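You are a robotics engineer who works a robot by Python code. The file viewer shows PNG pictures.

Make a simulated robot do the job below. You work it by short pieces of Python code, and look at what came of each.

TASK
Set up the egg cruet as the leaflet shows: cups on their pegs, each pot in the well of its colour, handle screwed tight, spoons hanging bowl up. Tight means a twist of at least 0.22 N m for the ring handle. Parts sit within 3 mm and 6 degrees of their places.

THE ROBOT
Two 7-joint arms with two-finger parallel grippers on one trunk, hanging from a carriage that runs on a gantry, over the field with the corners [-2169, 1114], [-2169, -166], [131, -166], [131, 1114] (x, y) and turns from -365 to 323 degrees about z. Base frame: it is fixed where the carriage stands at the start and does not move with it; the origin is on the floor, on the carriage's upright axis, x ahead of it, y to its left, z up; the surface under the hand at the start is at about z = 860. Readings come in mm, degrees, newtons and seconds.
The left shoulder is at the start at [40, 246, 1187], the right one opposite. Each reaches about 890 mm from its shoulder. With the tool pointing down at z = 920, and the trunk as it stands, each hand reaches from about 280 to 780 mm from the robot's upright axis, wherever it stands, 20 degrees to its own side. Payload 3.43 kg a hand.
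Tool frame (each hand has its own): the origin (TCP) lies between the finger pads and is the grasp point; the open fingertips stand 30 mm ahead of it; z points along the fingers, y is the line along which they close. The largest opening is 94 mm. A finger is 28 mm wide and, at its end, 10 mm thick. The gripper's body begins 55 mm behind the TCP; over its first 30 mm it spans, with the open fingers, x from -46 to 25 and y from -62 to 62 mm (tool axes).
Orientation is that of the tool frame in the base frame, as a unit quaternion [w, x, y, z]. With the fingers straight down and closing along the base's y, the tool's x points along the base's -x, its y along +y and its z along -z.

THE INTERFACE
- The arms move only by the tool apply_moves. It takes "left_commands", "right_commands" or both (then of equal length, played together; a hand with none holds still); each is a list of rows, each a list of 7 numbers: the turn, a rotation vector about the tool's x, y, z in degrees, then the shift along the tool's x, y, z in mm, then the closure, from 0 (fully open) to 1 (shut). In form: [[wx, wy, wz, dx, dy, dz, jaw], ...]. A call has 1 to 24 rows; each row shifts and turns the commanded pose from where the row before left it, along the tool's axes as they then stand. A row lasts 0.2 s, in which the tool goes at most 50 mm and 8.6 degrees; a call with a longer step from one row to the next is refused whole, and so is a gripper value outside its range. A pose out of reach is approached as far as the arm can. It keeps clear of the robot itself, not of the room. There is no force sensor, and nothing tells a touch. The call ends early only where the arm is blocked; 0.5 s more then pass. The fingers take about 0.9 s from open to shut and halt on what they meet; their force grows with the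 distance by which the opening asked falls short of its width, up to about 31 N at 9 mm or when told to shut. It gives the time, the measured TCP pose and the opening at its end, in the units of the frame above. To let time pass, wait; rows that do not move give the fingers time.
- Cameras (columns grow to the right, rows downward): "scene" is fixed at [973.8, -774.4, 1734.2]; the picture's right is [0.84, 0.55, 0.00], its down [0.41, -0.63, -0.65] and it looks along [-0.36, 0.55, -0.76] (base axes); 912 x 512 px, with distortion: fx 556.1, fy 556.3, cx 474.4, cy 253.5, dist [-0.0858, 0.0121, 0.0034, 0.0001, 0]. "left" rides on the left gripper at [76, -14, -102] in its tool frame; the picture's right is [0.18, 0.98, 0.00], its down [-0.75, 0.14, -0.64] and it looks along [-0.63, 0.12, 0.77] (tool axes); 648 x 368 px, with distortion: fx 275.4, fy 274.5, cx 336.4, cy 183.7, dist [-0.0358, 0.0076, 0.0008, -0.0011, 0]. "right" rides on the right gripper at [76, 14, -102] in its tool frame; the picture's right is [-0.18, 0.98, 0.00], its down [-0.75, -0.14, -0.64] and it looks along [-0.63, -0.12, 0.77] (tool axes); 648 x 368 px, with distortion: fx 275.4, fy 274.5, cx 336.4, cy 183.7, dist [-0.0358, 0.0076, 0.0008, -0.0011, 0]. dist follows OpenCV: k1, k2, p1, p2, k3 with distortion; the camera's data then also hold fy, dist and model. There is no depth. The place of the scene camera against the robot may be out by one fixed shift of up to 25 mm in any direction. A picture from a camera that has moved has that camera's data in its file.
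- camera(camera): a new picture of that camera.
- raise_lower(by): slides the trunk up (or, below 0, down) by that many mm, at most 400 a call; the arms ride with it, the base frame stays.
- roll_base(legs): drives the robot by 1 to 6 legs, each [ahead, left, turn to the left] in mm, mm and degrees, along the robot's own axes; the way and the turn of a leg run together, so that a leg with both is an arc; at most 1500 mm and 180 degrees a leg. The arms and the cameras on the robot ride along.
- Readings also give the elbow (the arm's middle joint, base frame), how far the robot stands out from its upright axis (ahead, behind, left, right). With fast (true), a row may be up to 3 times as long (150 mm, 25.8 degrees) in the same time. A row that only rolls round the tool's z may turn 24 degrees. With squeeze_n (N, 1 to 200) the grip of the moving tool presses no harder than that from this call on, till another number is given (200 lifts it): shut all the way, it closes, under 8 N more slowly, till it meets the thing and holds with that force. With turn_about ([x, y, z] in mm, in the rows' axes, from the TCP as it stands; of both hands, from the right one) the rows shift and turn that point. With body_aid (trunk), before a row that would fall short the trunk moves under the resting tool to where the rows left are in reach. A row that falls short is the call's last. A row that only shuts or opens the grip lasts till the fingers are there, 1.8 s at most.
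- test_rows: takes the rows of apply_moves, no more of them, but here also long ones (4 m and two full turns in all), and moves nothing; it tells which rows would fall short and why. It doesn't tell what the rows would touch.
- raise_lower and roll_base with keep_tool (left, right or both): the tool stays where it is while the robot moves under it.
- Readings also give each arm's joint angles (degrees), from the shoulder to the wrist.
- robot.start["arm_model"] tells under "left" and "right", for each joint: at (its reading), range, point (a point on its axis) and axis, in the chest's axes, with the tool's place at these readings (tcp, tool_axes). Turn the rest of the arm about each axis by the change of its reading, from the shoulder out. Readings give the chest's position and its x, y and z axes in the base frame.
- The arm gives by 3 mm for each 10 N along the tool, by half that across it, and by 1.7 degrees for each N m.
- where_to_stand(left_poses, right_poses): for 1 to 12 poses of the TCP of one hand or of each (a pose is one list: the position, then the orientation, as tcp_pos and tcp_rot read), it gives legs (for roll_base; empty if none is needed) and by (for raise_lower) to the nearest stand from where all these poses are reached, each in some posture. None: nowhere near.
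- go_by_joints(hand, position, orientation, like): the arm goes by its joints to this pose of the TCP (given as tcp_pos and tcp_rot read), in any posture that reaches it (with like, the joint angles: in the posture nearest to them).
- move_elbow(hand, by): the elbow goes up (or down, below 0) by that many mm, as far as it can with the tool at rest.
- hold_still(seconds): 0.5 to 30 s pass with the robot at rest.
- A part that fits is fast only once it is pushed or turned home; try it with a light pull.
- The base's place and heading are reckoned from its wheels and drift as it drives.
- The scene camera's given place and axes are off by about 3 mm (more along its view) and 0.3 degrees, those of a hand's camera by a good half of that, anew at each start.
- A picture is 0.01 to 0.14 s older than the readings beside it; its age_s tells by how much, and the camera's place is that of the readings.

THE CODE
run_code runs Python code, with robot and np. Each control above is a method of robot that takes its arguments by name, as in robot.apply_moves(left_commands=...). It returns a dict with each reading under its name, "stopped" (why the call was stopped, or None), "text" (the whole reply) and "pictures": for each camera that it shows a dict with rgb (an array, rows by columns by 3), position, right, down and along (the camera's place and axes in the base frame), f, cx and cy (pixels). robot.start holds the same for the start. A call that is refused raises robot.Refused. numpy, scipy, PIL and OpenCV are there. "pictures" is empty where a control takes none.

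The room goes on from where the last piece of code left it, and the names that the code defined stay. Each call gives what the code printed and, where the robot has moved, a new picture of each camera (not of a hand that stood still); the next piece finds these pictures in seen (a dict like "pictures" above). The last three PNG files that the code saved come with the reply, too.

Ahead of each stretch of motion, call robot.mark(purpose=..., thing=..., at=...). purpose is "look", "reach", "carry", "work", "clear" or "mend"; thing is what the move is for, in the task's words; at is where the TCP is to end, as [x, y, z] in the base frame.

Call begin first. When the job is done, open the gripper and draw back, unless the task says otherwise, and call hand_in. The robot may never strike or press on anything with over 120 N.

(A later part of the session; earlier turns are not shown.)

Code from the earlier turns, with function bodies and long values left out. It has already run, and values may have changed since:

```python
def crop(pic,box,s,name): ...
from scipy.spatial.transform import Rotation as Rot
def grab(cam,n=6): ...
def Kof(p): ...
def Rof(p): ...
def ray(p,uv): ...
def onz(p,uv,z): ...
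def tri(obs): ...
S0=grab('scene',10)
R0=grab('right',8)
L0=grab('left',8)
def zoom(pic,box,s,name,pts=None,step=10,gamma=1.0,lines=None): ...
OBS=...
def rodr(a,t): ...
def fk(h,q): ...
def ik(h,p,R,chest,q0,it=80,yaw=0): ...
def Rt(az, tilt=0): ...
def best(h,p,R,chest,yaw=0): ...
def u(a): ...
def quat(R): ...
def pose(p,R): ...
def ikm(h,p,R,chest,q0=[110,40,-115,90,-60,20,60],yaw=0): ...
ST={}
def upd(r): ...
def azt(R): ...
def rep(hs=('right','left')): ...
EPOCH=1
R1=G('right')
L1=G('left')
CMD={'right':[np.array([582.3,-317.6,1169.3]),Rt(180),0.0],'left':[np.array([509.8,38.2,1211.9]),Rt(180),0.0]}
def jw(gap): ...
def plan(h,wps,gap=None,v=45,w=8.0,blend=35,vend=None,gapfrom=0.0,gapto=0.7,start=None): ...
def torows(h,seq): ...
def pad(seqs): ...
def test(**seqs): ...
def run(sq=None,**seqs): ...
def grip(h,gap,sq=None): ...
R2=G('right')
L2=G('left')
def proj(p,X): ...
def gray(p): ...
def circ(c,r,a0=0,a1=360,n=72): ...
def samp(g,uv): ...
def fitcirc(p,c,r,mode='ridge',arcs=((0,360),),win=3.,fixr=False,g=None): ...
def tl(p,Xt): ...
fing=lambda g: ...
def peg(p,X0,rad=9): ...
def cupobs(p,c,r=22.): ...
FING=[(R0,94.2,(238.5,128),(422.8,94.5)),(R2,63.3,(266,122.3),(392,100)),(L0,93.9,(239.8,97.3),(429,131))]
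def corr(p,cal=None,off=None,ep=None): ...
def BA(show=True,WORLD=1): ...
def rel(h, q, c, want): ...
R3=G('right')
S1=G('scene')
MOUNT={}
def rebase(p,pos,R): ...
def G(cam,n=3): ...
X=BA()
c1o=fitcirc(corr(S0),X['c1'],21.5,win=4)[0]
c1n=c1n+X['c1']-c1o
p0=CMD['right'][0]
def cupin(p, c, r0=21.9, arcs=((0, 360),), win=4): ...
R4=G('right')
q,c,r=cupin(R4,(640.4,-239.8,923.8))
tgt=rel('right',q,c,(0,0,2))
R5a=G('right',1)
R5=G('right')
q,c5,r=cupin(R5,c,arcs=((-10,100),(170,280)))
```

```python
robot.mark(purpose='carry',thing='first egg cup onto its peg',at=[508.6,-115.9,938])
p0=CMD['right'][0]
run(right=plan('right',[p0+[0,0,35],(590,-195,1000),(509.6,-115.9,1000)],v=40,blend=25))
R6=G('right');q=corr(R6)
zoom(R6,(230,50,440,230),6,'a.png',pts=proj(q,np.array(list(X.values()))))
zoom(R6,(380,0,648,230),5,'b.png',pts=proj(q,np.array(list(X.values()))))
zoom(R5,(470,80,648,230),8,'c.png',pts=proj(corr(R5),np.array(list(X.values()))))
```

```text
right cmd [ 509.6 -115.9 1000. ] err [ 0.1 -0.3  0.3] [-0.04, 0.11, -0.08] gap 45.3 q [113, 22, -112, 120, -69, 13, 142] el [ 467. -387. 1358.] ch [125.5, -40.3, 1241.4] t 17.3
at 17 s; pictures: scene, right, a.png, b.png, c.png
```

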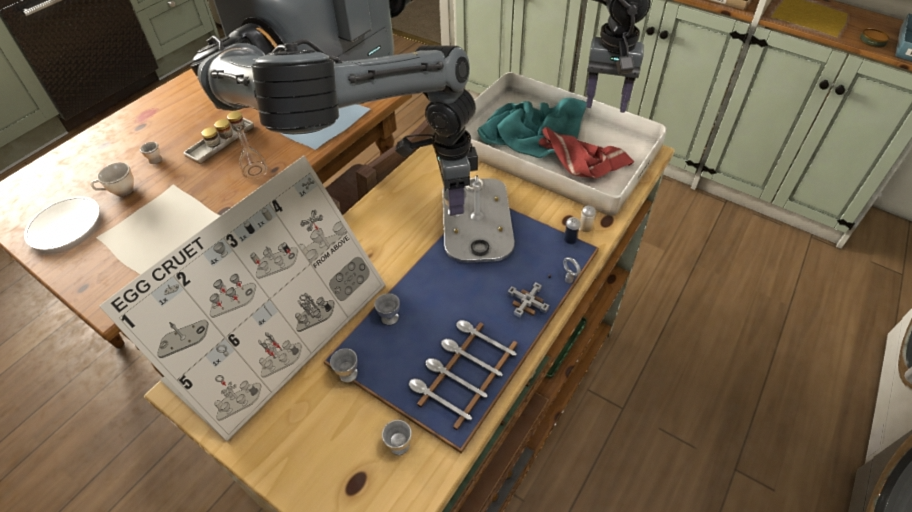

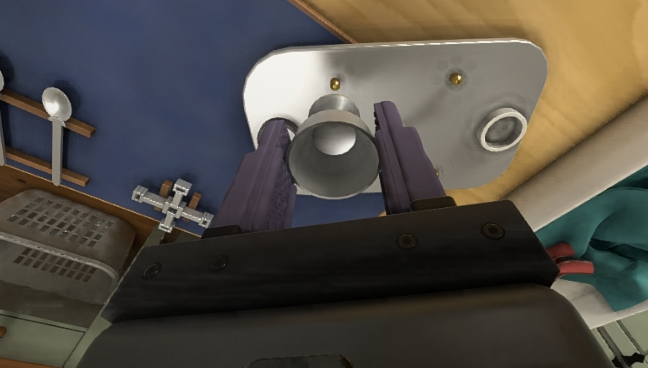

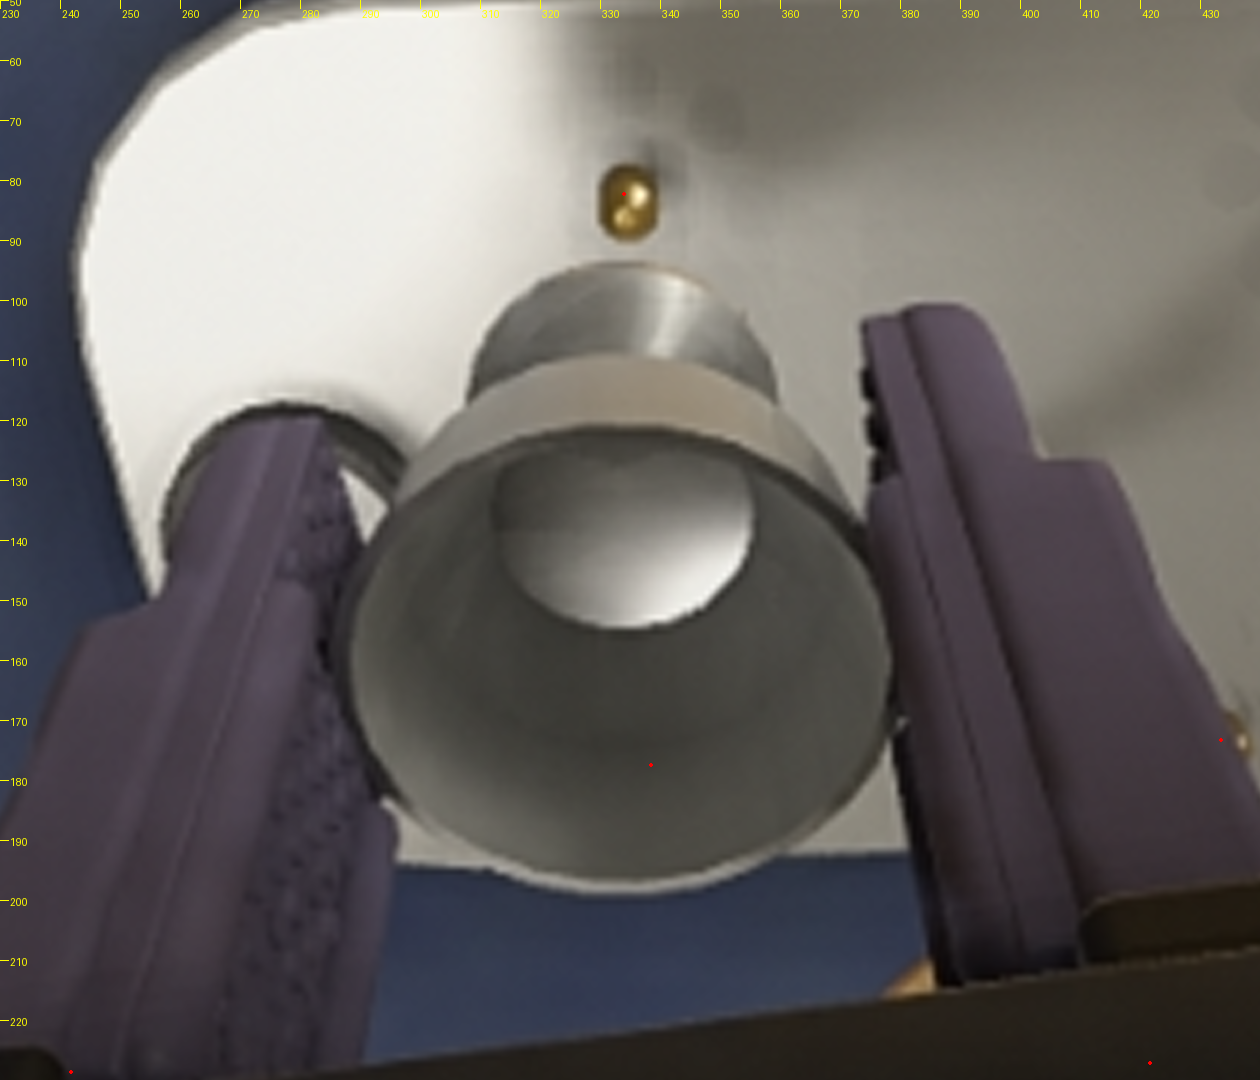

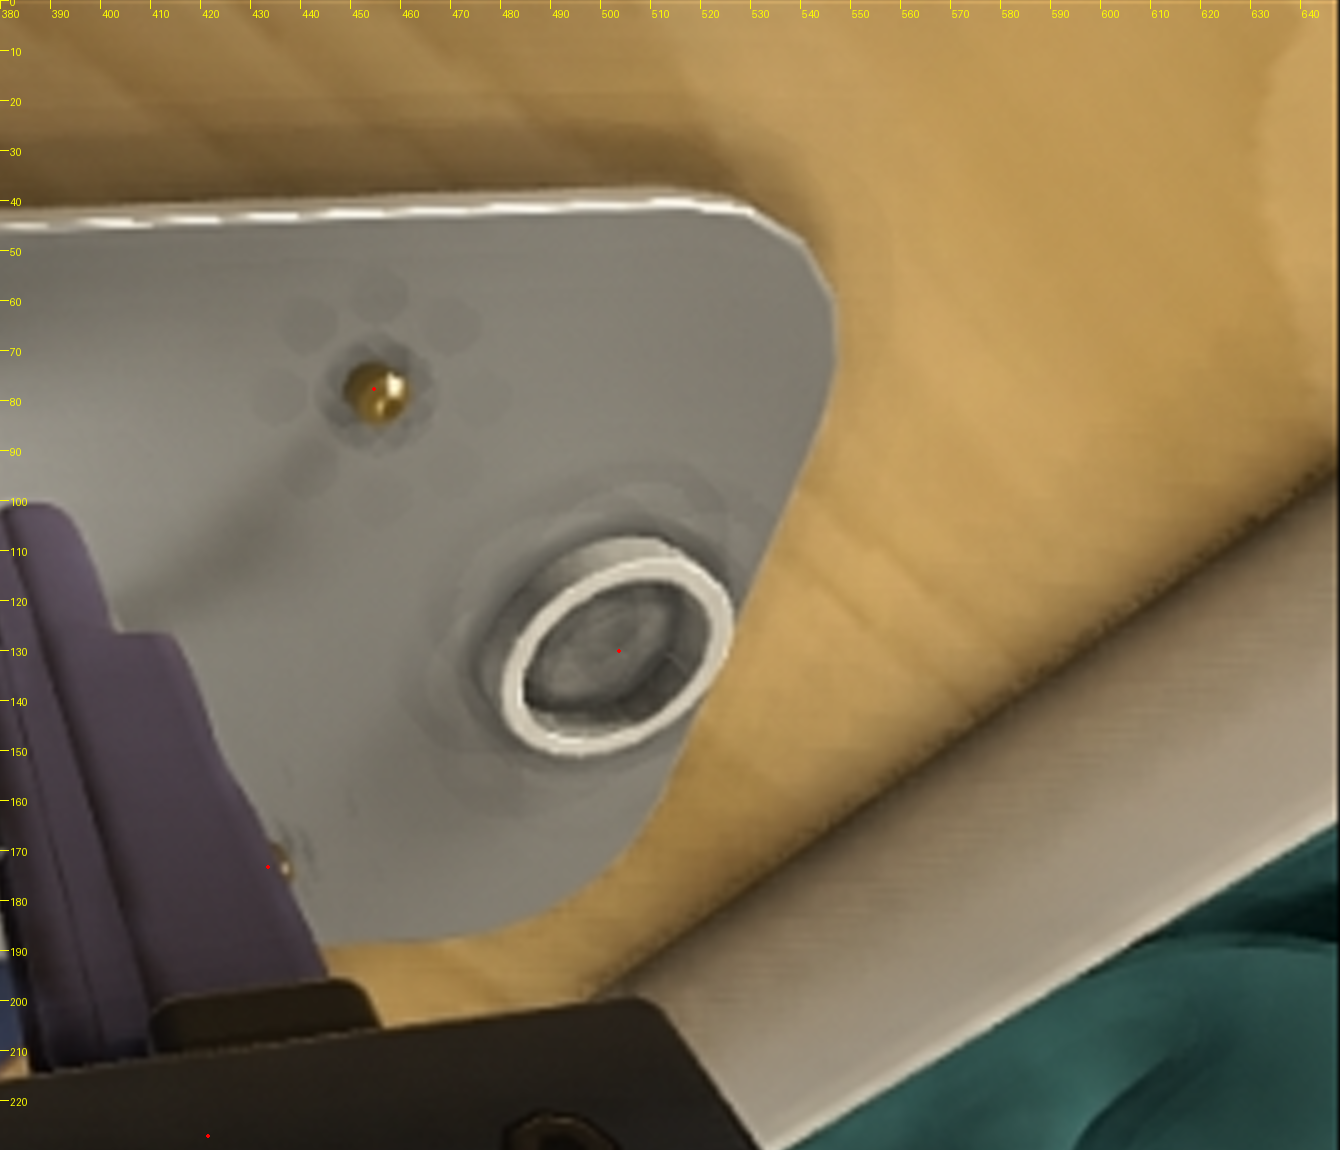

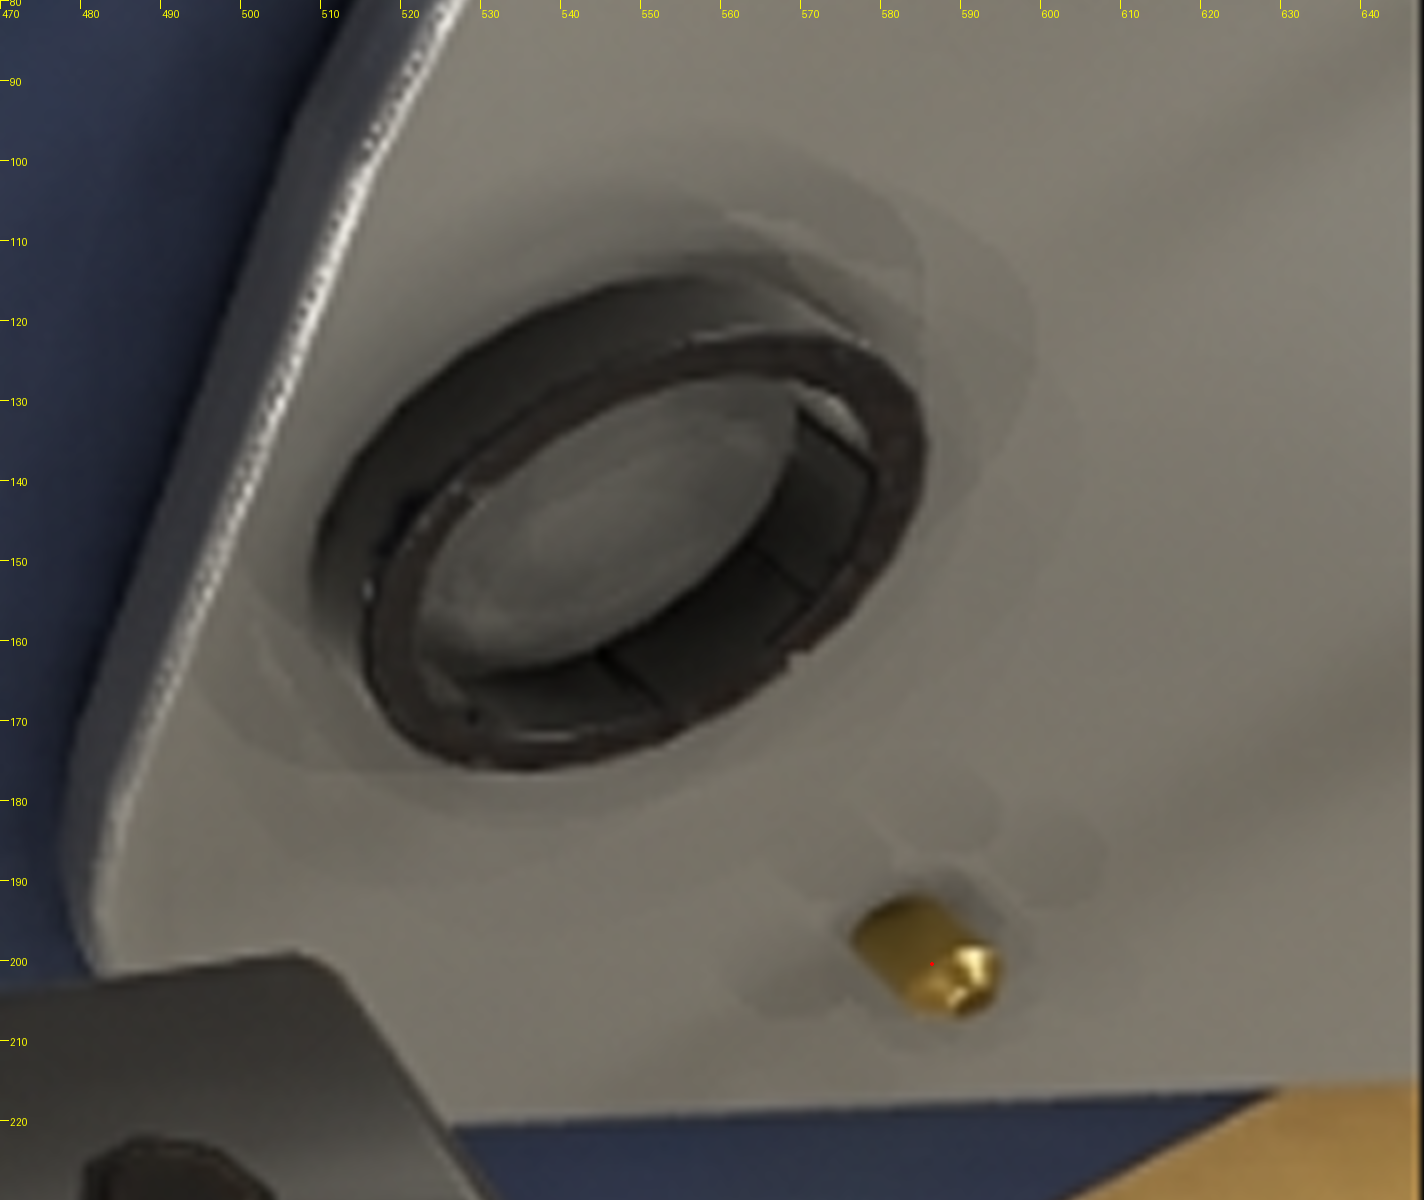

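```python
OBS['pC']+=[(R6,peg(R6,X['pC'],7)),(R4,peg(R4,X['pC'],7))];OBS['pA']+=[(R6,peg(R6,X['pA'],7))]
OBS['pD']+=[(R4,peg(R4,X['pD'],7)),(R5,peg(R5,X['pD'],7))]
def wellobs(p,c,mode,r=15.5):
    q=corr(p);c,r,e,n=fitcirc(q,c,r,mode=mode,win=2.5);print(c,r,e,n);return tuple(proj(q,c)[0])
OBS['wW']=[(p,wellobs(p,X['wW'],'ridge')) for p in (L2,R6)]+OBS['wW'][:2]
OBS['car']+=[(R4,(331,201.8))]
OBS['rail']+=[(R4,(265.7,104.7))]
X=BA()
q=corr(R6);t,R=q['tcp']
pc=onz(q,peg(R6,X['pC'],7),X['pC'][2])[0];print('peg',pc,'tool',(pc-t)@R)
# foot outline
for p in (R4,R5,R6):
    qq=corr(p);tt,RR=qq['tcp'];c0=np.array([640.2,-239.4,874.5]) if p is not R6 else tt+RR@[0.3,0.5,51.3]
    cf,rf,e,n=fitcirc(qq,c0,16.5,mode='abs',arcs=((140,310),),win=2);print('foot',cf,rf,e,n,(cf-tt)@RR)
ci,ri,e,n=fitcirc(q,t+R@[0.3,.5,2],21.2,mode='out',arcs=((100,350),),win=1.5);print('inner rim',(ci-t)@R,ri,e)
zoom(R6,(270,60,400,210),8,'a.png',lines=[proj(q,circ(cf,rf)),proj(q,circ(ci,ri)),proj(q,circ(pc+[0,0,-5.5],4)),proj(q,circ(pc+[0,0,6.5],2))])
qq=corr(R5);zoom(R5,(500,100,610,220),10,'b.png',lines=[proj(qq,circ(X['pD']+[0,0,-5.5],4)),proj(qq,circ(X['pD']+[0,0,6.5],2))])
```

```text
[457.7  30.4 891.5] 17.79836279506217 0.2409886736903406 90
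[459.1  30.9 891.5] 17.815680498687254 0.2801217710849766 86
scene [0.06, -0.18, 0.02, 12.84, -8.41, -4.19] [0.19, 0.2, 0.16, 4.14, 3.84, 3.68]
left [-0.03, -0.24, -0.24, 2.06, -0.17, 2.79] [0.14, 0.12, 0.12, 0.49, 1.26, 1.43]
right [0.02, 0.01, 0.09, 1.89, 2.21, -0.65] [0.13, 0.13, 0.11, 0.41, 1.25, 1.4]
ep {0: array([-0.7,  0. ,  0.1]), 101: array([-1.2,  0.8,  0. ]), -1: None} finger [ 0.7 -1.5  2.9] [1.  1.9 0.5]
left [ 384.1   79.2 1157.2] [-0.04, -0.05, -0.01, 0.06, 0.27, 0.73]
right [ 509.6 -115.9 1000. ] [-0.02, 0.01, 0.0, -0.33, -0.49, -0.21]
right [ 456.  -277.3 1114.5] [0.01, 0.03, 0.04, -0.11, -0.27, -0.84]
left [ 509.8   38.2 1211.9] [-0.02, 0.04, -0.0, -0.19, -0.08, -0.44]
right [ 576.  -278.5  990. ] [-0.01, -0.0, -0.08, 0.28, 0.61, -0.02]
right [ 577.7 -279.5  937.5] [0.04, 0.01, -0.03, -0.05, 0.26, 0.0]
right [ 640.4 -239.8  970. ] [0.0, -0.02, 0.05, 0.09, 0.16, 0.68]
right [ 640.3 -239.3  925.8] [0.01, 0.0, -0.01, 0.09, 0.14, 0.23]
right [ 582.3 -317.6 1169.3] [-0.04, -0.0, -0.01, 0.03, -0.83, -0.05]
left [ 690.  160. 1140.] [0.01, -0.01, -0.0, 0.1, 0.14, -0.1]
pA [452.6 -40.2 888.5] [[0.2, -0.0], [-0.1, -0.2], [-0.0, 0.0]]
pB [527.9  16.1 889. ] [[0.0, -0.1], [0.0, 0.1], [-0.0, 0.0], [0.0, 0.1], [-0.2, -0.2], [0.2, -0.0]]
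pC [ 508.5 -115.6  890.4] [[-0.0, 0.0], [-0.1, -0.2], [0.1, 0.1], [0.1, -0.1], [0.1, 0.4], [-0.2, 0.2], [-0.1, -0.1], [0.0, -0.3]]
pD [583.8 -59.5 890.7] [[-0.2, -0.1], [-0.1, -0.0], [0.1, -0.3], [-0.1, 0.1], [0.0, 0.1]]
s1 [ 673.  -301.3  886.5] [[0.1, -0.1], [-0.4, 0.4], [0.2, -0.4], [-0.2, 0.1], [0.2, 0.1]]
s2 [ 673.4 -349.2  885.8] [[0.5, -0.2], [-0.2, 0.1], [-0.0, -0.1], [-0.2, 0.0], [-0.0, -0.1], [0.1, -0.0]]
s3 [ 673.6 -396.9  885.2] [[0.6, -0.2], [0.2, -0.1], [0.1, -0.1], [-0.2, -0.1], [-0.1, -0.1]]
s4 [ 673.9 -444.3  885.1] [[-0.0, 0.3], [0.6, 0.0], [-0.4, 0.1], [0.3, -0.0], [0.0, -0.1]]
k1 [680.6  67.7 863.2] [[0.1, 0.1], [0.0, -0.0], [-0.0, 0.2], [-0.0, -0.3]]
k2 [756.2 112.2 863. ] [[-0.3, 0.2], [0.7, 0.2], [-0.4, 0.0]]
mc [ 480.9 -494.2  872.9] [[0.2, 0.0], [-0.1, -0.1]]
c1 [ 579.2 -277.8  923.1] [[-0.4, -0.1], [-0.3, -0.1], [0.2, 0.3], [-0.1, -0.0], [0.0, 0.3], [0.1, -0.0]]
c2 [ 522.9 -357.3  923.2] [[0.1, -0.0], [-0.1, -0.0]]
c3 [ 536.2 -490.   923.7] [[-0.4, -0.0], [0.4, 0.1], [-0.2, 0.0]]
tip [516.9 -48.8 998.6] [[0.0, -0.1], [-0.0, -0.0]]
car [ 722.5 -186.7  891.9] [[-0.2, 0.3], [-0.1, -0.0], [0.2, 0.2]]
wW [458.4  30.  891.3] [[-0.1, -0.0], [0.0, -0.1], [-0.1, -0.1], [-0.0, 0.1]]
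rail [ 675.7 -276.2  881.4] [[0.2, 0.2], [0.1, -0.4], [-0.4, 0.1], [0.2, -0.2], [-0.1, 0.1]]
salt [724.1  69.8 920.8] [[-0.0, -0.0], [-0.0, 0.0]]
k3 [ 666.9 -624.4  863.5] [[-0.2, -0.0], [0.2, 0.1]]
pep [716.    8.7 932.6] [[0.0, 0.0], [0.0, -0.1]]
corn [ 727.2 -106.4  877.3] [[-0.0, 0.0], [0.0, 0.0]]
peg [ 508.5 -115.5  890.4] tool [ -0.1   1.2 109.4]
foot [ 641.3 -238.7  874.5] 15.975470069628567 0.1065340960777661 43 [-1.2  0.1 96.2]
foot [ 641.  -238.   874.5] 16.073745988877594 0.10237108389001826 43 [-1.3  0.4 51.5]
foot [ 509.5 -115.9  948.5] 15.65240897164997 0.1533001452045184 43 [-0.6  0.2 51.3]
inner rim [0.4 0.6 2. ] 21.125744778720875 0.06194917543362877
at 17 s; pictures: a.png, b.png
```

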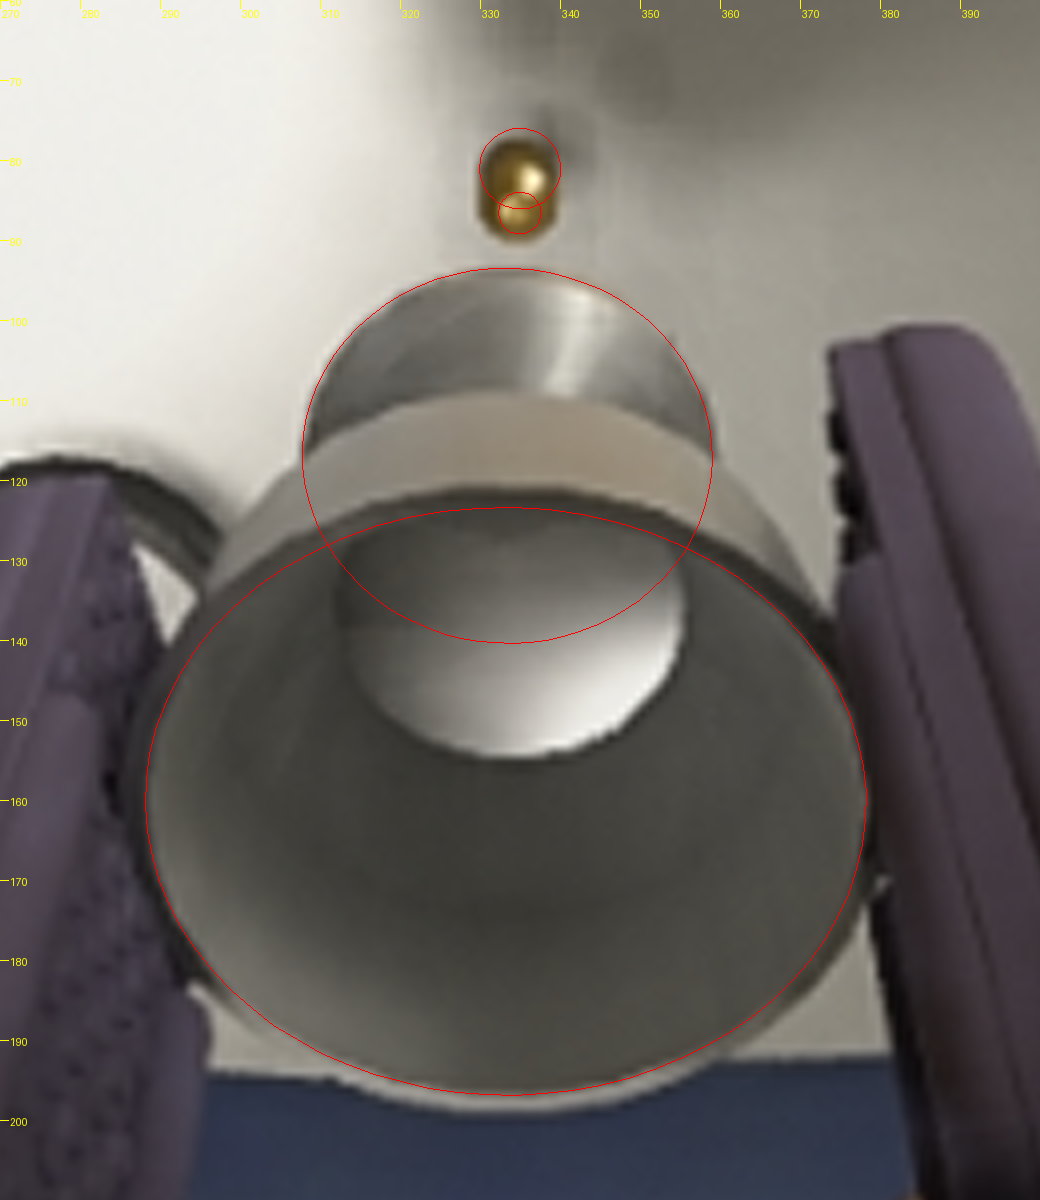

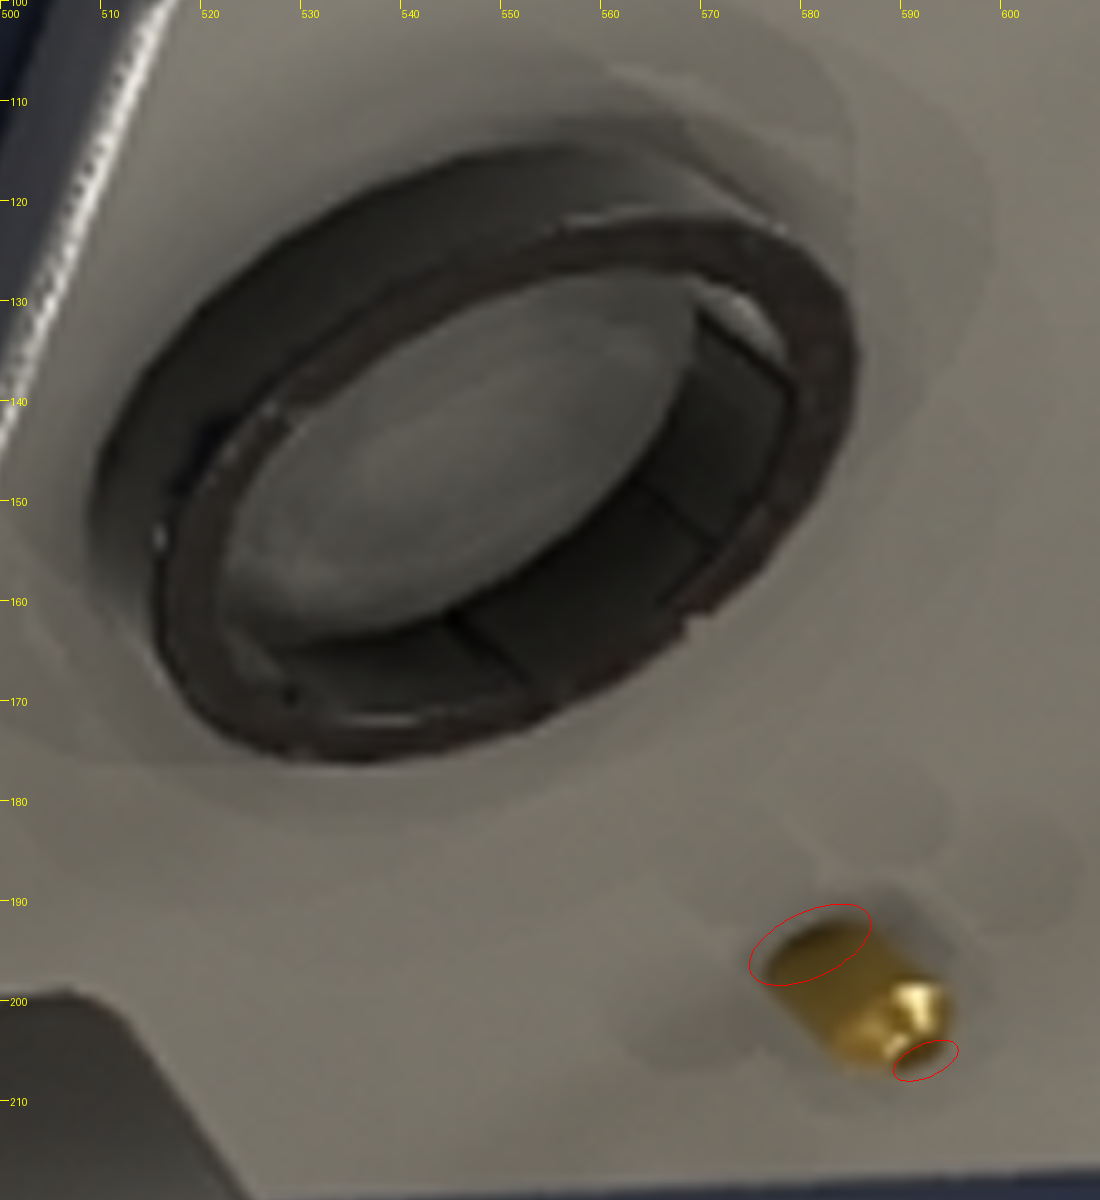

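```python
def down(h,tgt,slow=14,v=35,vs=6,gap=None):
    tgt=np.array(tgt,float);a=plan(h,[tgt+[0,0,slow+18],tgt+[0,0,slow]],v=v,blend=8,vend=.12,gap=gap) if CMD[h][0][2]>tgt[2]+slow+20 else plan(h,[tgt+[0,0,slow]],v=v,gap=gap)
    n=int(np.ceil(slow/vs));return a+[(tgt+[0,0,slow*(1-(i+1)/n)],a[-1][1],a[-1][2]) for i in range(n)]
tgt=rel('right',q,pc+[0,0,-3.5],(-0.2,0.4,53))+[0,0,-0.8];print(tgt)
run(right=down('right',tgt))
R7=G('right');q=corr(R7);t,R=q['tcp']
ci,ri,e,n=fitcirc(q,t+R@[0.3,.5,2],21.2,mode='out',arcs=((100,350),),win=1.5);print('inner rim',(ci-t)@R,ri,e)
cf,rf,e,n=fitcirc(q,t+R@[0.3,0.5,51.3],16,mode='abs',arcs=((140,310),),win=2);print('foot',cf,rf,e,n,(cf-t)@R)
print('pegA resid',proj(q,X['pA'])[0]-peg(R7,X['pA'],7))
zoom(R7,(250,50,420,210),7,'a.png')
```

```text
[ 509.  -115.4  939.3]
right cmd [ 509.  -115.4  939.3] err [ 1.2 -0.2  0.2] [-0.09, 0.21, -0.08] gap 45.3 q [107, 20, -116, 117, -65, 5, 140] el [ 486. -374. 1324.] ch [125.8, -40.6, 1240.5] t 19.3
inner rim [0.6 0.6 2. ] 21.165266661098737 0.15678432919103003
foot [ 508.8 -114.9  888. ] 15.660264172024577 0.11823731326703601 43 [-0.2  0.6 51.3]
pegA resid [-0.2  0.3]
at 19 s; pictures: scene, right, a.png
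```

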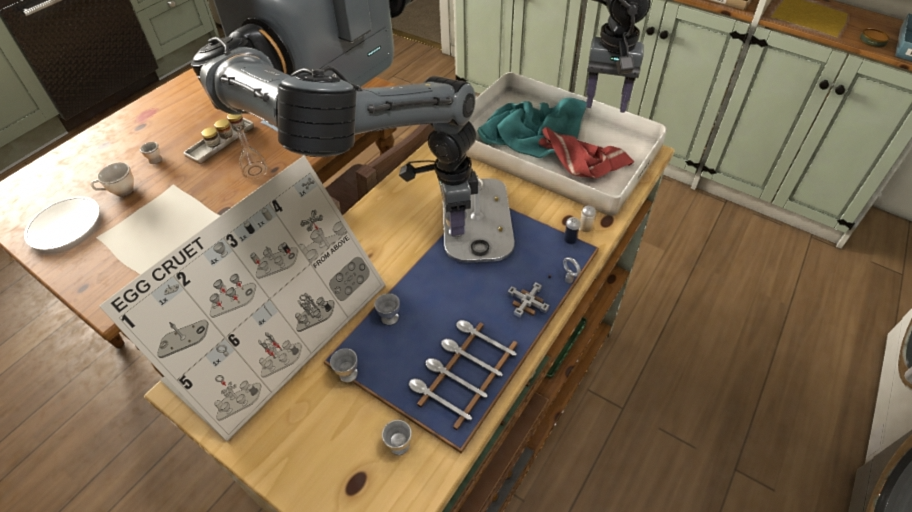

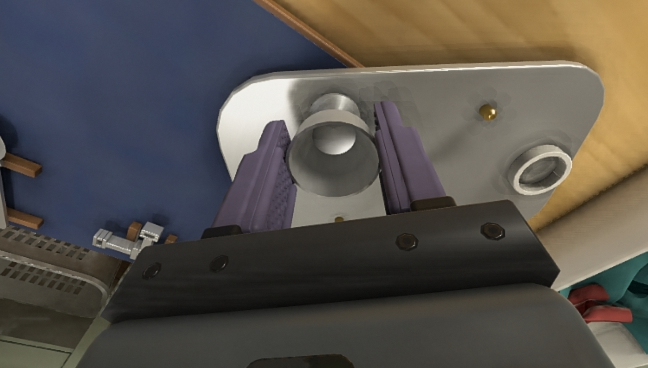

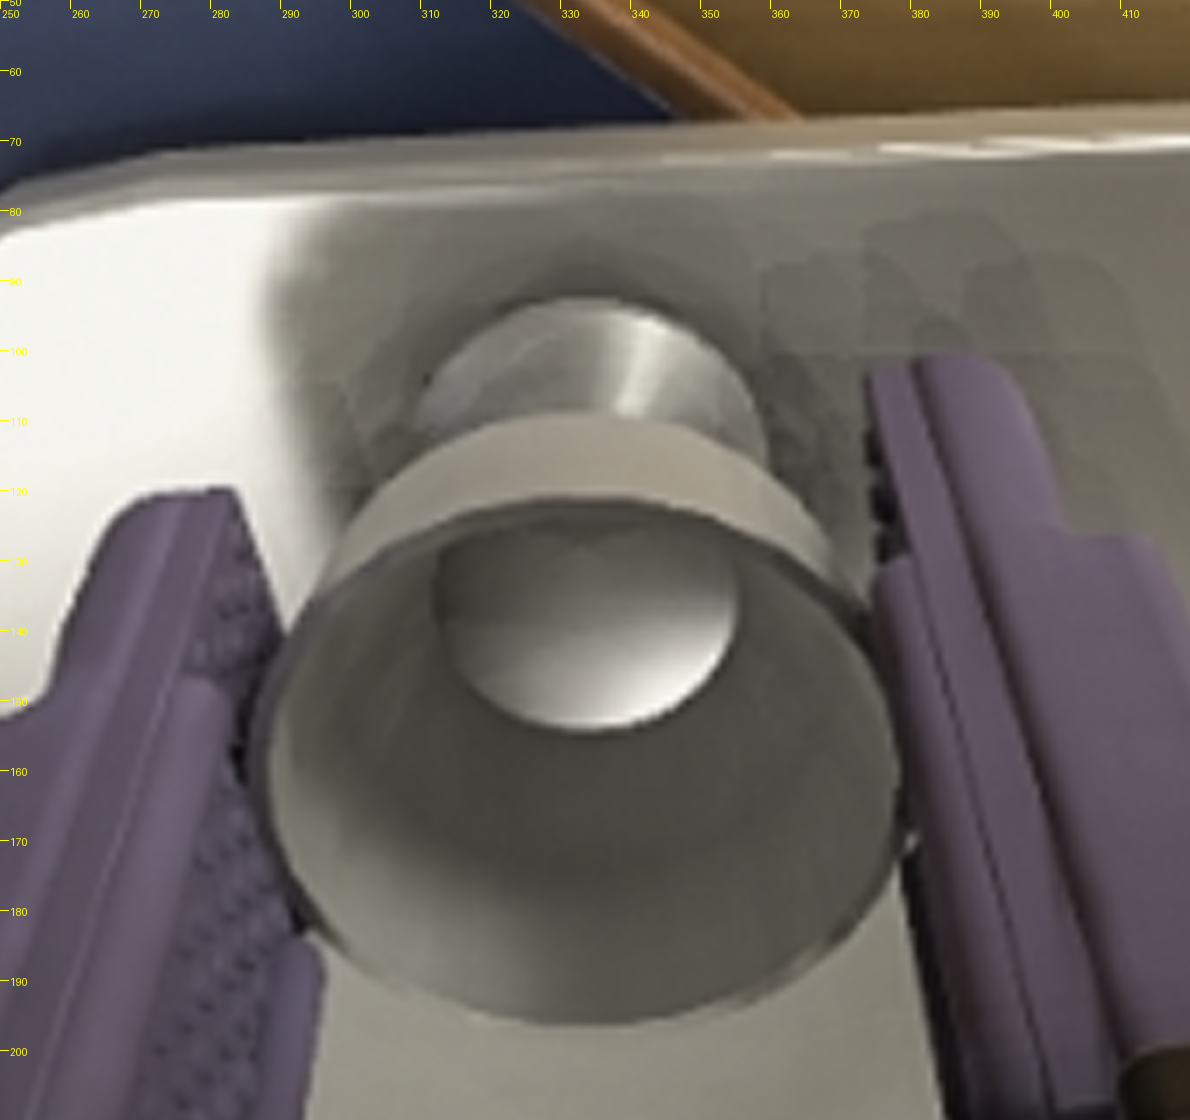

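```python
robot.mark(purpose='work',thing='first egg cup: press home and try it',at=tgt.tolist())
def chk(p):
    q=corr(p);t,R=q['tcp']
    ci,ri,e,n=fitcirc(q,t+R@[0.3,.5,2],21.2,mode='out',arcs=((100,350),),win=1.5)
    cf,rf,e,n=fitcirc(q,t+R@[0.3,0.5,51.3],15.7,mode='abs',arcs=((140,310),),win=2,fixr=True)
    print('rim',np.round((ci-t)@R,2).tolist(),round(ri,2),'foot',np.round((cf-t)@R,2).tolist(),'pegA resid',np.round(proj(q,X['pA'])[0]-peg(p,X['pA'],7),2).tolist())
chk(R7)
p0,R_,j=CMD['right']
run(right=[(p0+[0,0,-2],R_,j)]);R8=G('right');chk(R8)
run(right=[(p0+[0,0,1],R_,j),(p0+[0,0,3],R_,j)]);R9=G('right');chk(R9)
zoom(R8,(250,50,420,210),6,'a.png');zoom(R9,(250,50,420,210),6,'b.png')
```

```text
rim [0.6, 0.63, 2.0] 21.17 foot [-0.29, 0.55, 51.3] pegA resid [-0.19, 0.29]
right cmd [ 509.  -115.4  937.3] err [ 1.  -0.2  0.7] [0.06, 0.15, -0.08] gap 45.3 q [107, 20, -116, 117, -65, 5, 140] el [ 487. -375. 1324.] ch [125.8, -40.6, 1240.5] t 19.9
rim [0.6, 0.63, 2.0] 21.15 foot [-0.52, 0.54, 51.3] pegA resid [-0.34, 0.61]
right cmd [ 509.  -115.4  942.3] err [ 0.7 -0.5  0.5] [0.06, 0.15, -0.08] gap 45.3 q [107, 20, -116, 118, -65, 6, 140] el [ 484. -376. 1325.] ch [125.8, -40.6, 1240.5] t 20.6
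rim [0.65, 0.63, 2.0] 21.14 foot [-0.15, 0.49, 51.3] pegA resid [0.4, 0.5]
at 21 s; pictures: scene, right, a.png, b.png
```

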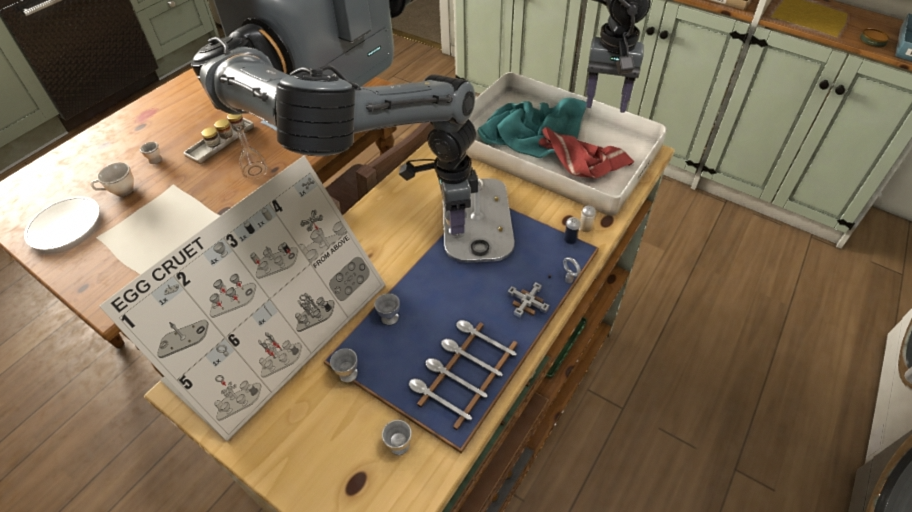

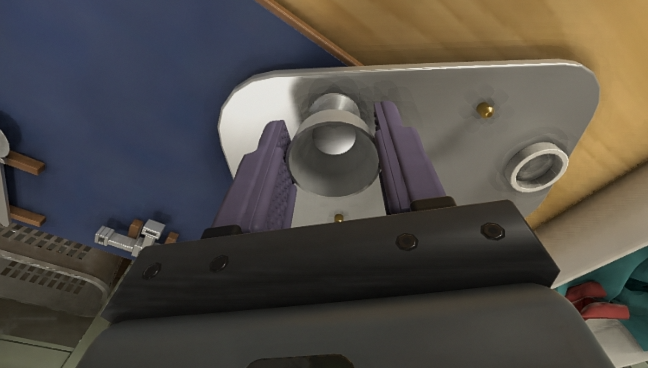

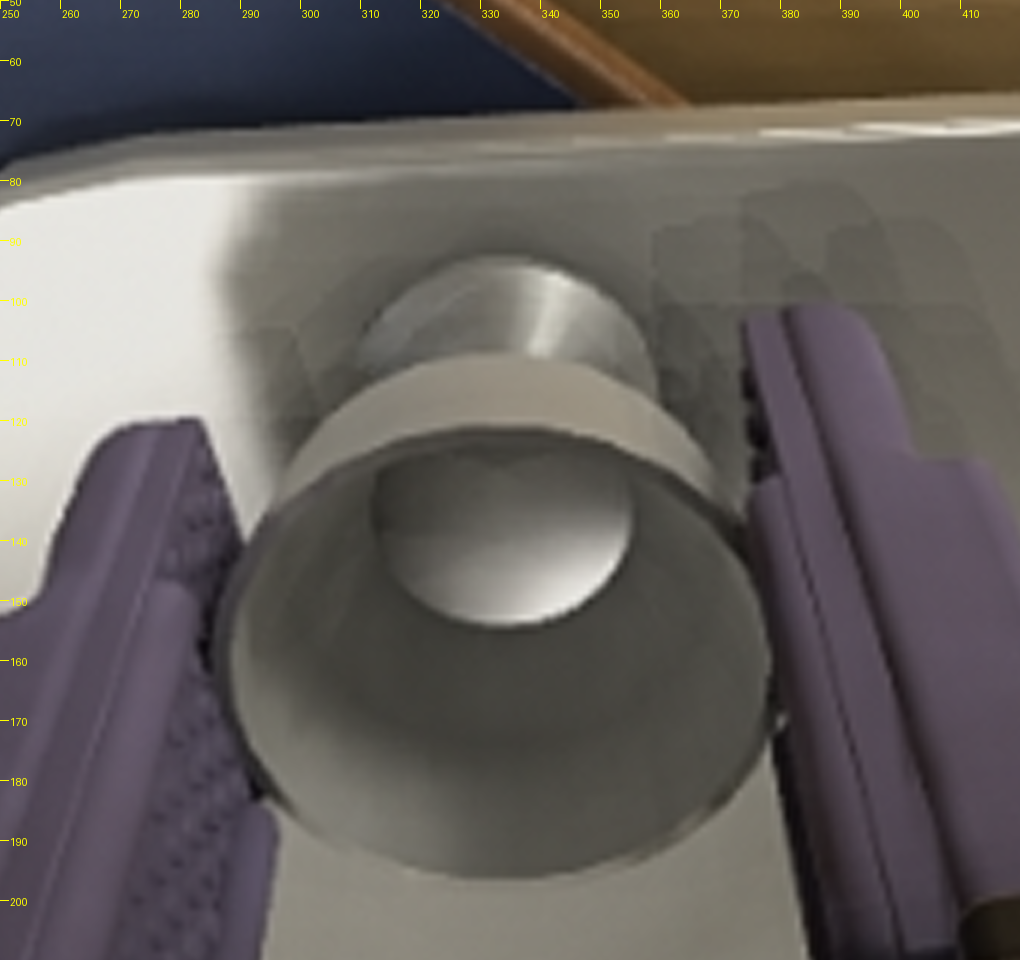

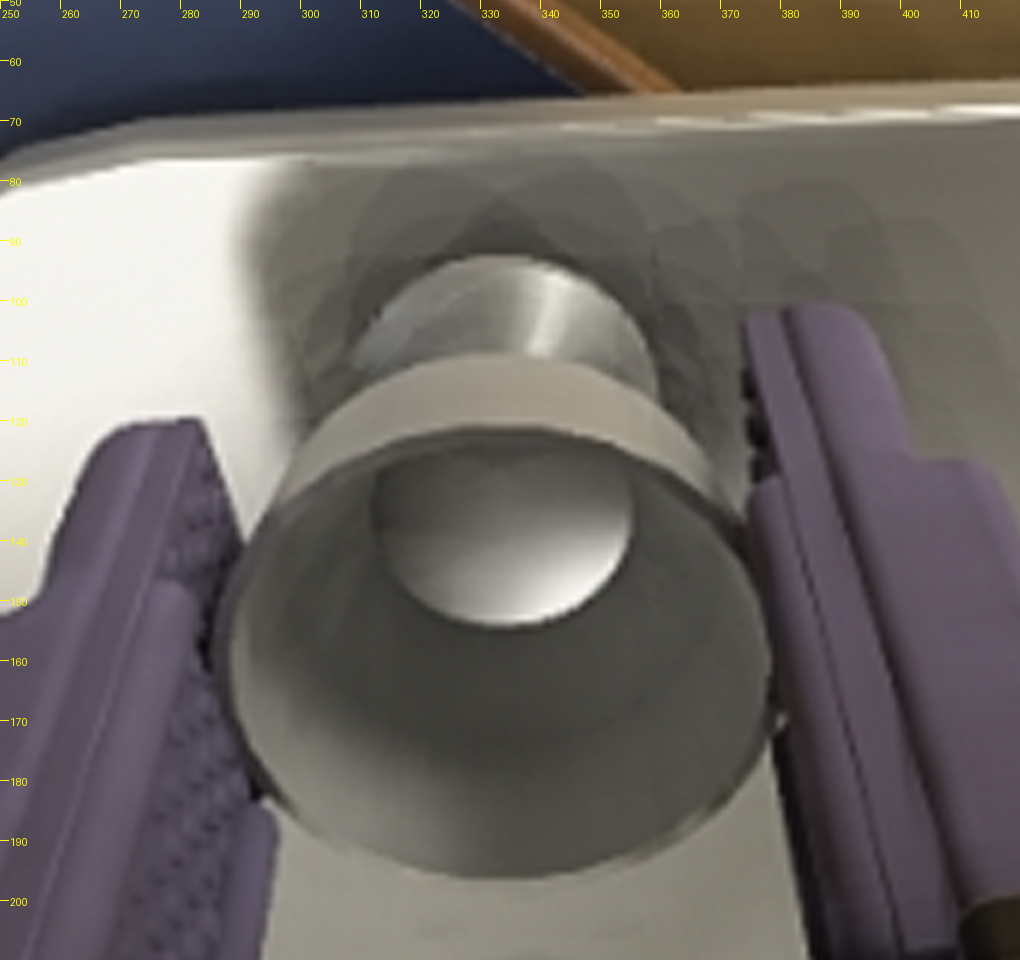

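```python
robot.mark(purpose='carry',thing='first egg cup onto its peg',at=[509,-115.4,937.3])
run(right=[(p0+[0,0,0],R_,j),(p0+[0,0,-2],R_,j)])
robot.mark(purpose='clear',thing='first egg cup',at=[509,-115.4,985])
grip('right',60)
robot.mark(purpose='reach',thing='second egg cup',at=[522.9,-357.3,925.5])
p0=CMD['right'][0]
a=plan('right',[p0+[0,0,62],(522.9,-330,1000),(522.9,-357.3,972)],gap=64,blend=22);test(right=a);run(right=a)
R10=G('right');q,c,r=cupin(R10,X['c2'])
S2=G('scene');qs=corr(S2);print(fitcirc(qs,(508.5,-115.6,936),21.5,win=3))
zoom(R10,(230,50,440,220),5,'a.png',lines=[proj(q,circ(c,r))])
zoom(S2,(420,160,540,280),9,'b.png',lines=[proj(qs,circ((508.5,-115.6,936),22)),proj(qs,circ((508.5,-115.6,886),16))])
```

```text
right cmd [ 509.  -115.4  937.3] err [ 1.5 -0.4  0.3] [0.06, 0.15, -0.08] gap 45.3 q [107, 20, -116, 117, -65, 5, 140] el [ 484. -376. 1323.] ch [125.8, -40.6, 1240.5] t 21.4
right cmd [ 509.  -115.4  937.3] err [ 1.5 -0.4  0.3] [-0.04, 0.11, -0.08] gap 60.5 q [107, 20, -116, 117, -65, 5, 140] el [ 484. -376. 1323.] ch [125.8, -40.6, 1240.5] t 22.1
TEST 9 rows: every row is in reach
right cmd [ 522.9 -357.3  972. ] err [ 1.1 -2.1  0.5] [-0.06, -0.15, 0.03] gap 63.7 q [120, 59, -128, 123, -72, 6, 104] el [ 343. -567. 1322.] ch [127.2, -40.9, 1241.2] t 24.6
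rim [ 522.1 -357.3  923.2] r 22.02 e 0.09 89 tool [ 0.6  0.6 48.8] by radius [ 1.   0.7 48. ]
(array([ 507.6, -116.3,  936. ]), np.float64(23.45493679314212), 0.21365298492068874, 49)
at 25 s; pictures: scene, right, a.png, b.png
```

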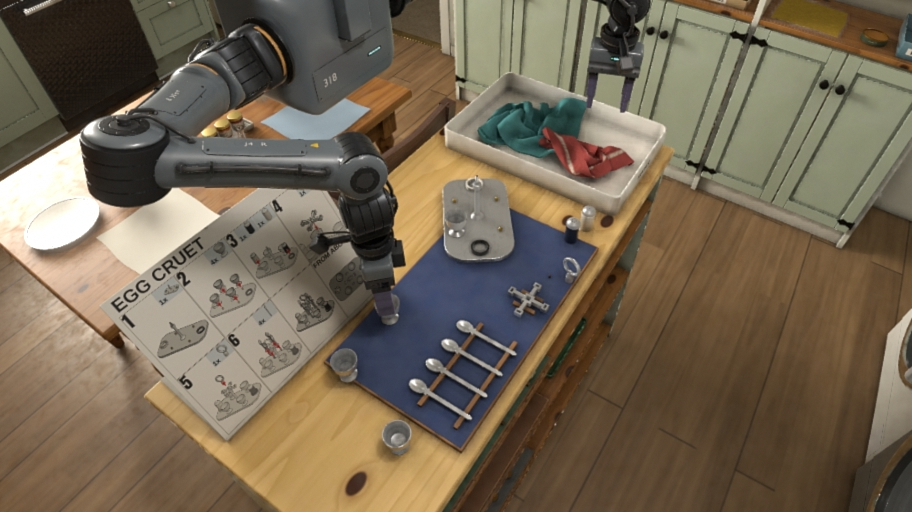

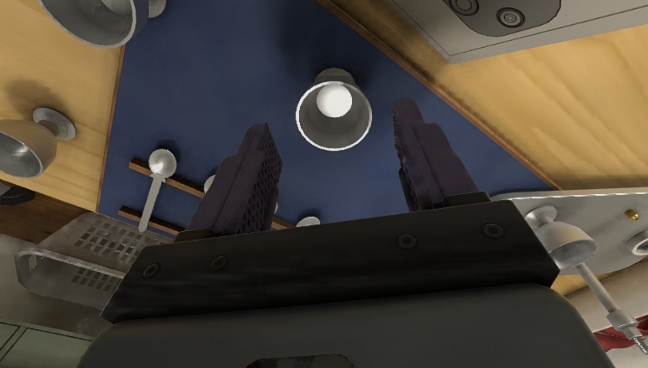

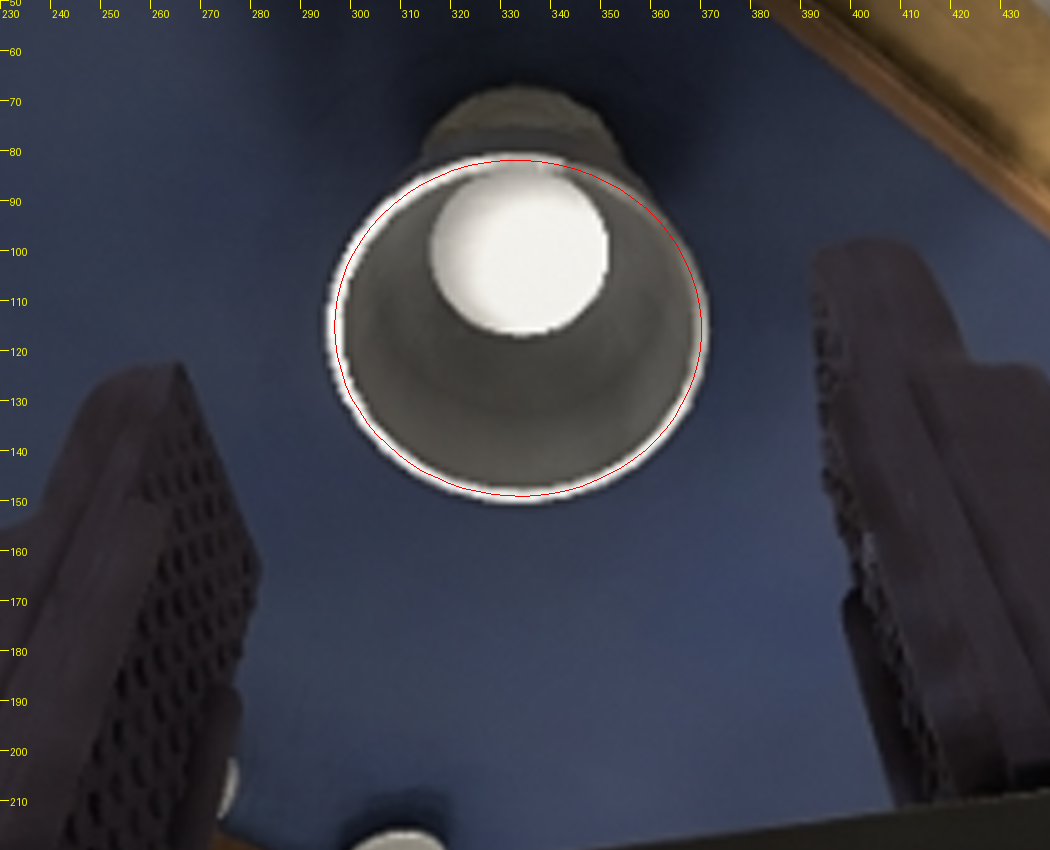

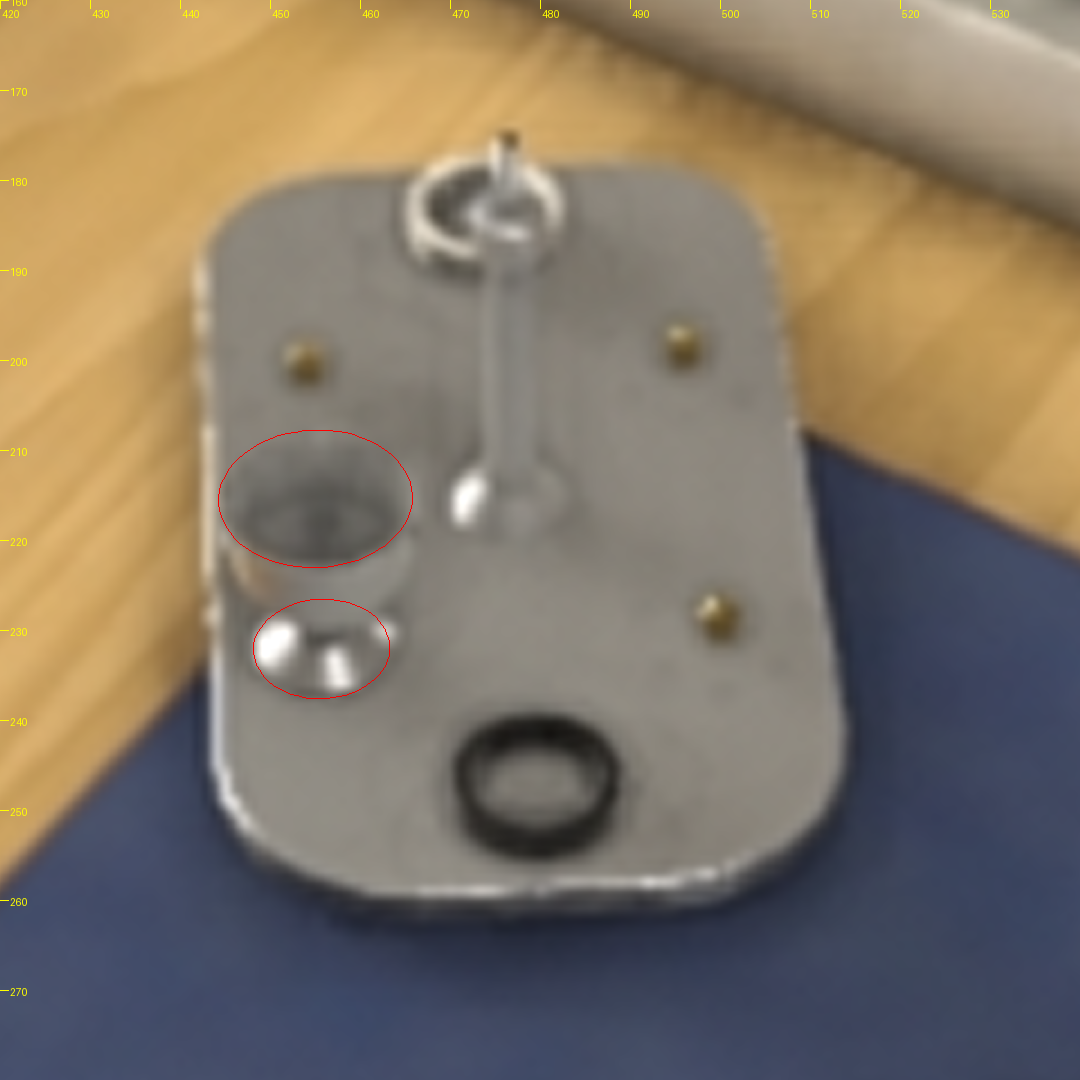

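```python
def inhand(p):
    q=corr(p);t,R=q['tcp']
    cf,rf,e,n=fitcirc(q,t+R@[0.3,0.5,51.3],15.8,mode='abs',arcs=((140,310),),win=2.5,fixr=True)
    ci,ri,e2,n=fitcirc(q,t+R@[0.3,.5,2],21.2,mode='abs',arcs=((100,350),),win=2)
    print('foot',np.round((cf-t)@R,2).tolist(),round(e,2),'rim',np.round((ci-t)@R,2).tolist(),round(ri,2),round(e2,2));return (cf-t)@R,[proj(q,circ(cf,rf)),proj(q,circ(ci,ri))]
def takecup(q,c,z):
    tgt=rel('right',q,c,(0,0.4,2));tgt[2]=z
    run(right=plan('right',[tgt],gap=56,v=28,gapto=0.5),sq=7);grip('right',41)
    return 43<ST['r']['right_finger_gap']<47.5
if takecup(q,c,925.8):
    robot.mark(purpose='carry',thing='second egg cup onto its peg',at=[583.8,-59.5,938])
    p0=CMD['right'][0]
    run(right=plan('right',[p0+[0,0,35],(560,-290,1000),(590,-130,1000),(584.5,-59.3,1000)],v=45,blend=25))
    R11=G('right');q=corr(R11);t,R=q['tcp'];f,ln=inhand(R11)
    pc=onz(q,peg(R11,X['pD'],7),X['pD'][2])[0];print('peg',pc,'tool',(pc-t)@R)
    zoom(R11,(250,50,420,210),6,'a.png',lines=ln,pts=proj(q,pc))
```

```text
right cmd [ 522.3 -357.6  925.8] err [-0.8 -1.   0. ] [-0.06, -0.15, 0.03] gap 60.9 q [113, 58, -130, 121, -67, 1, 103] el [ 358. -563. 1304.] ch [127.2, -40.9, 1241.2] t 26.1
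right cmd [ 522.3 -357.6  925.8] err [-0.8 -1.   0.1] [-0.06, -0.15, 0.03] gap 43.1 q [113, 58, -130, 121, -67, 1, 103] el [ 358. -563. 1304.] ch [127.2, -40.9, 1241.2] t 27.5
right cmd [ 584.5  -59.3 1000. ] err [ 1.4 -0.8 -0.6] [-0.06, -0.15, -0.18] gap 43.0 q [110, 11, -111, 98, -71, 17, 131] el [ 489. -321. 1344.] ch [127.7, -40.8, 1240.8] t 29.9
foot [-0.71, 0.2, 51.3] 0.25 rim [1.41, 0.98, 2.0] 21.59 0.16
peg [583.4 -59.1 890.7] tool [  0.6   0.9 109.3]
at 30 s; pictures: scene, right, a.png
```

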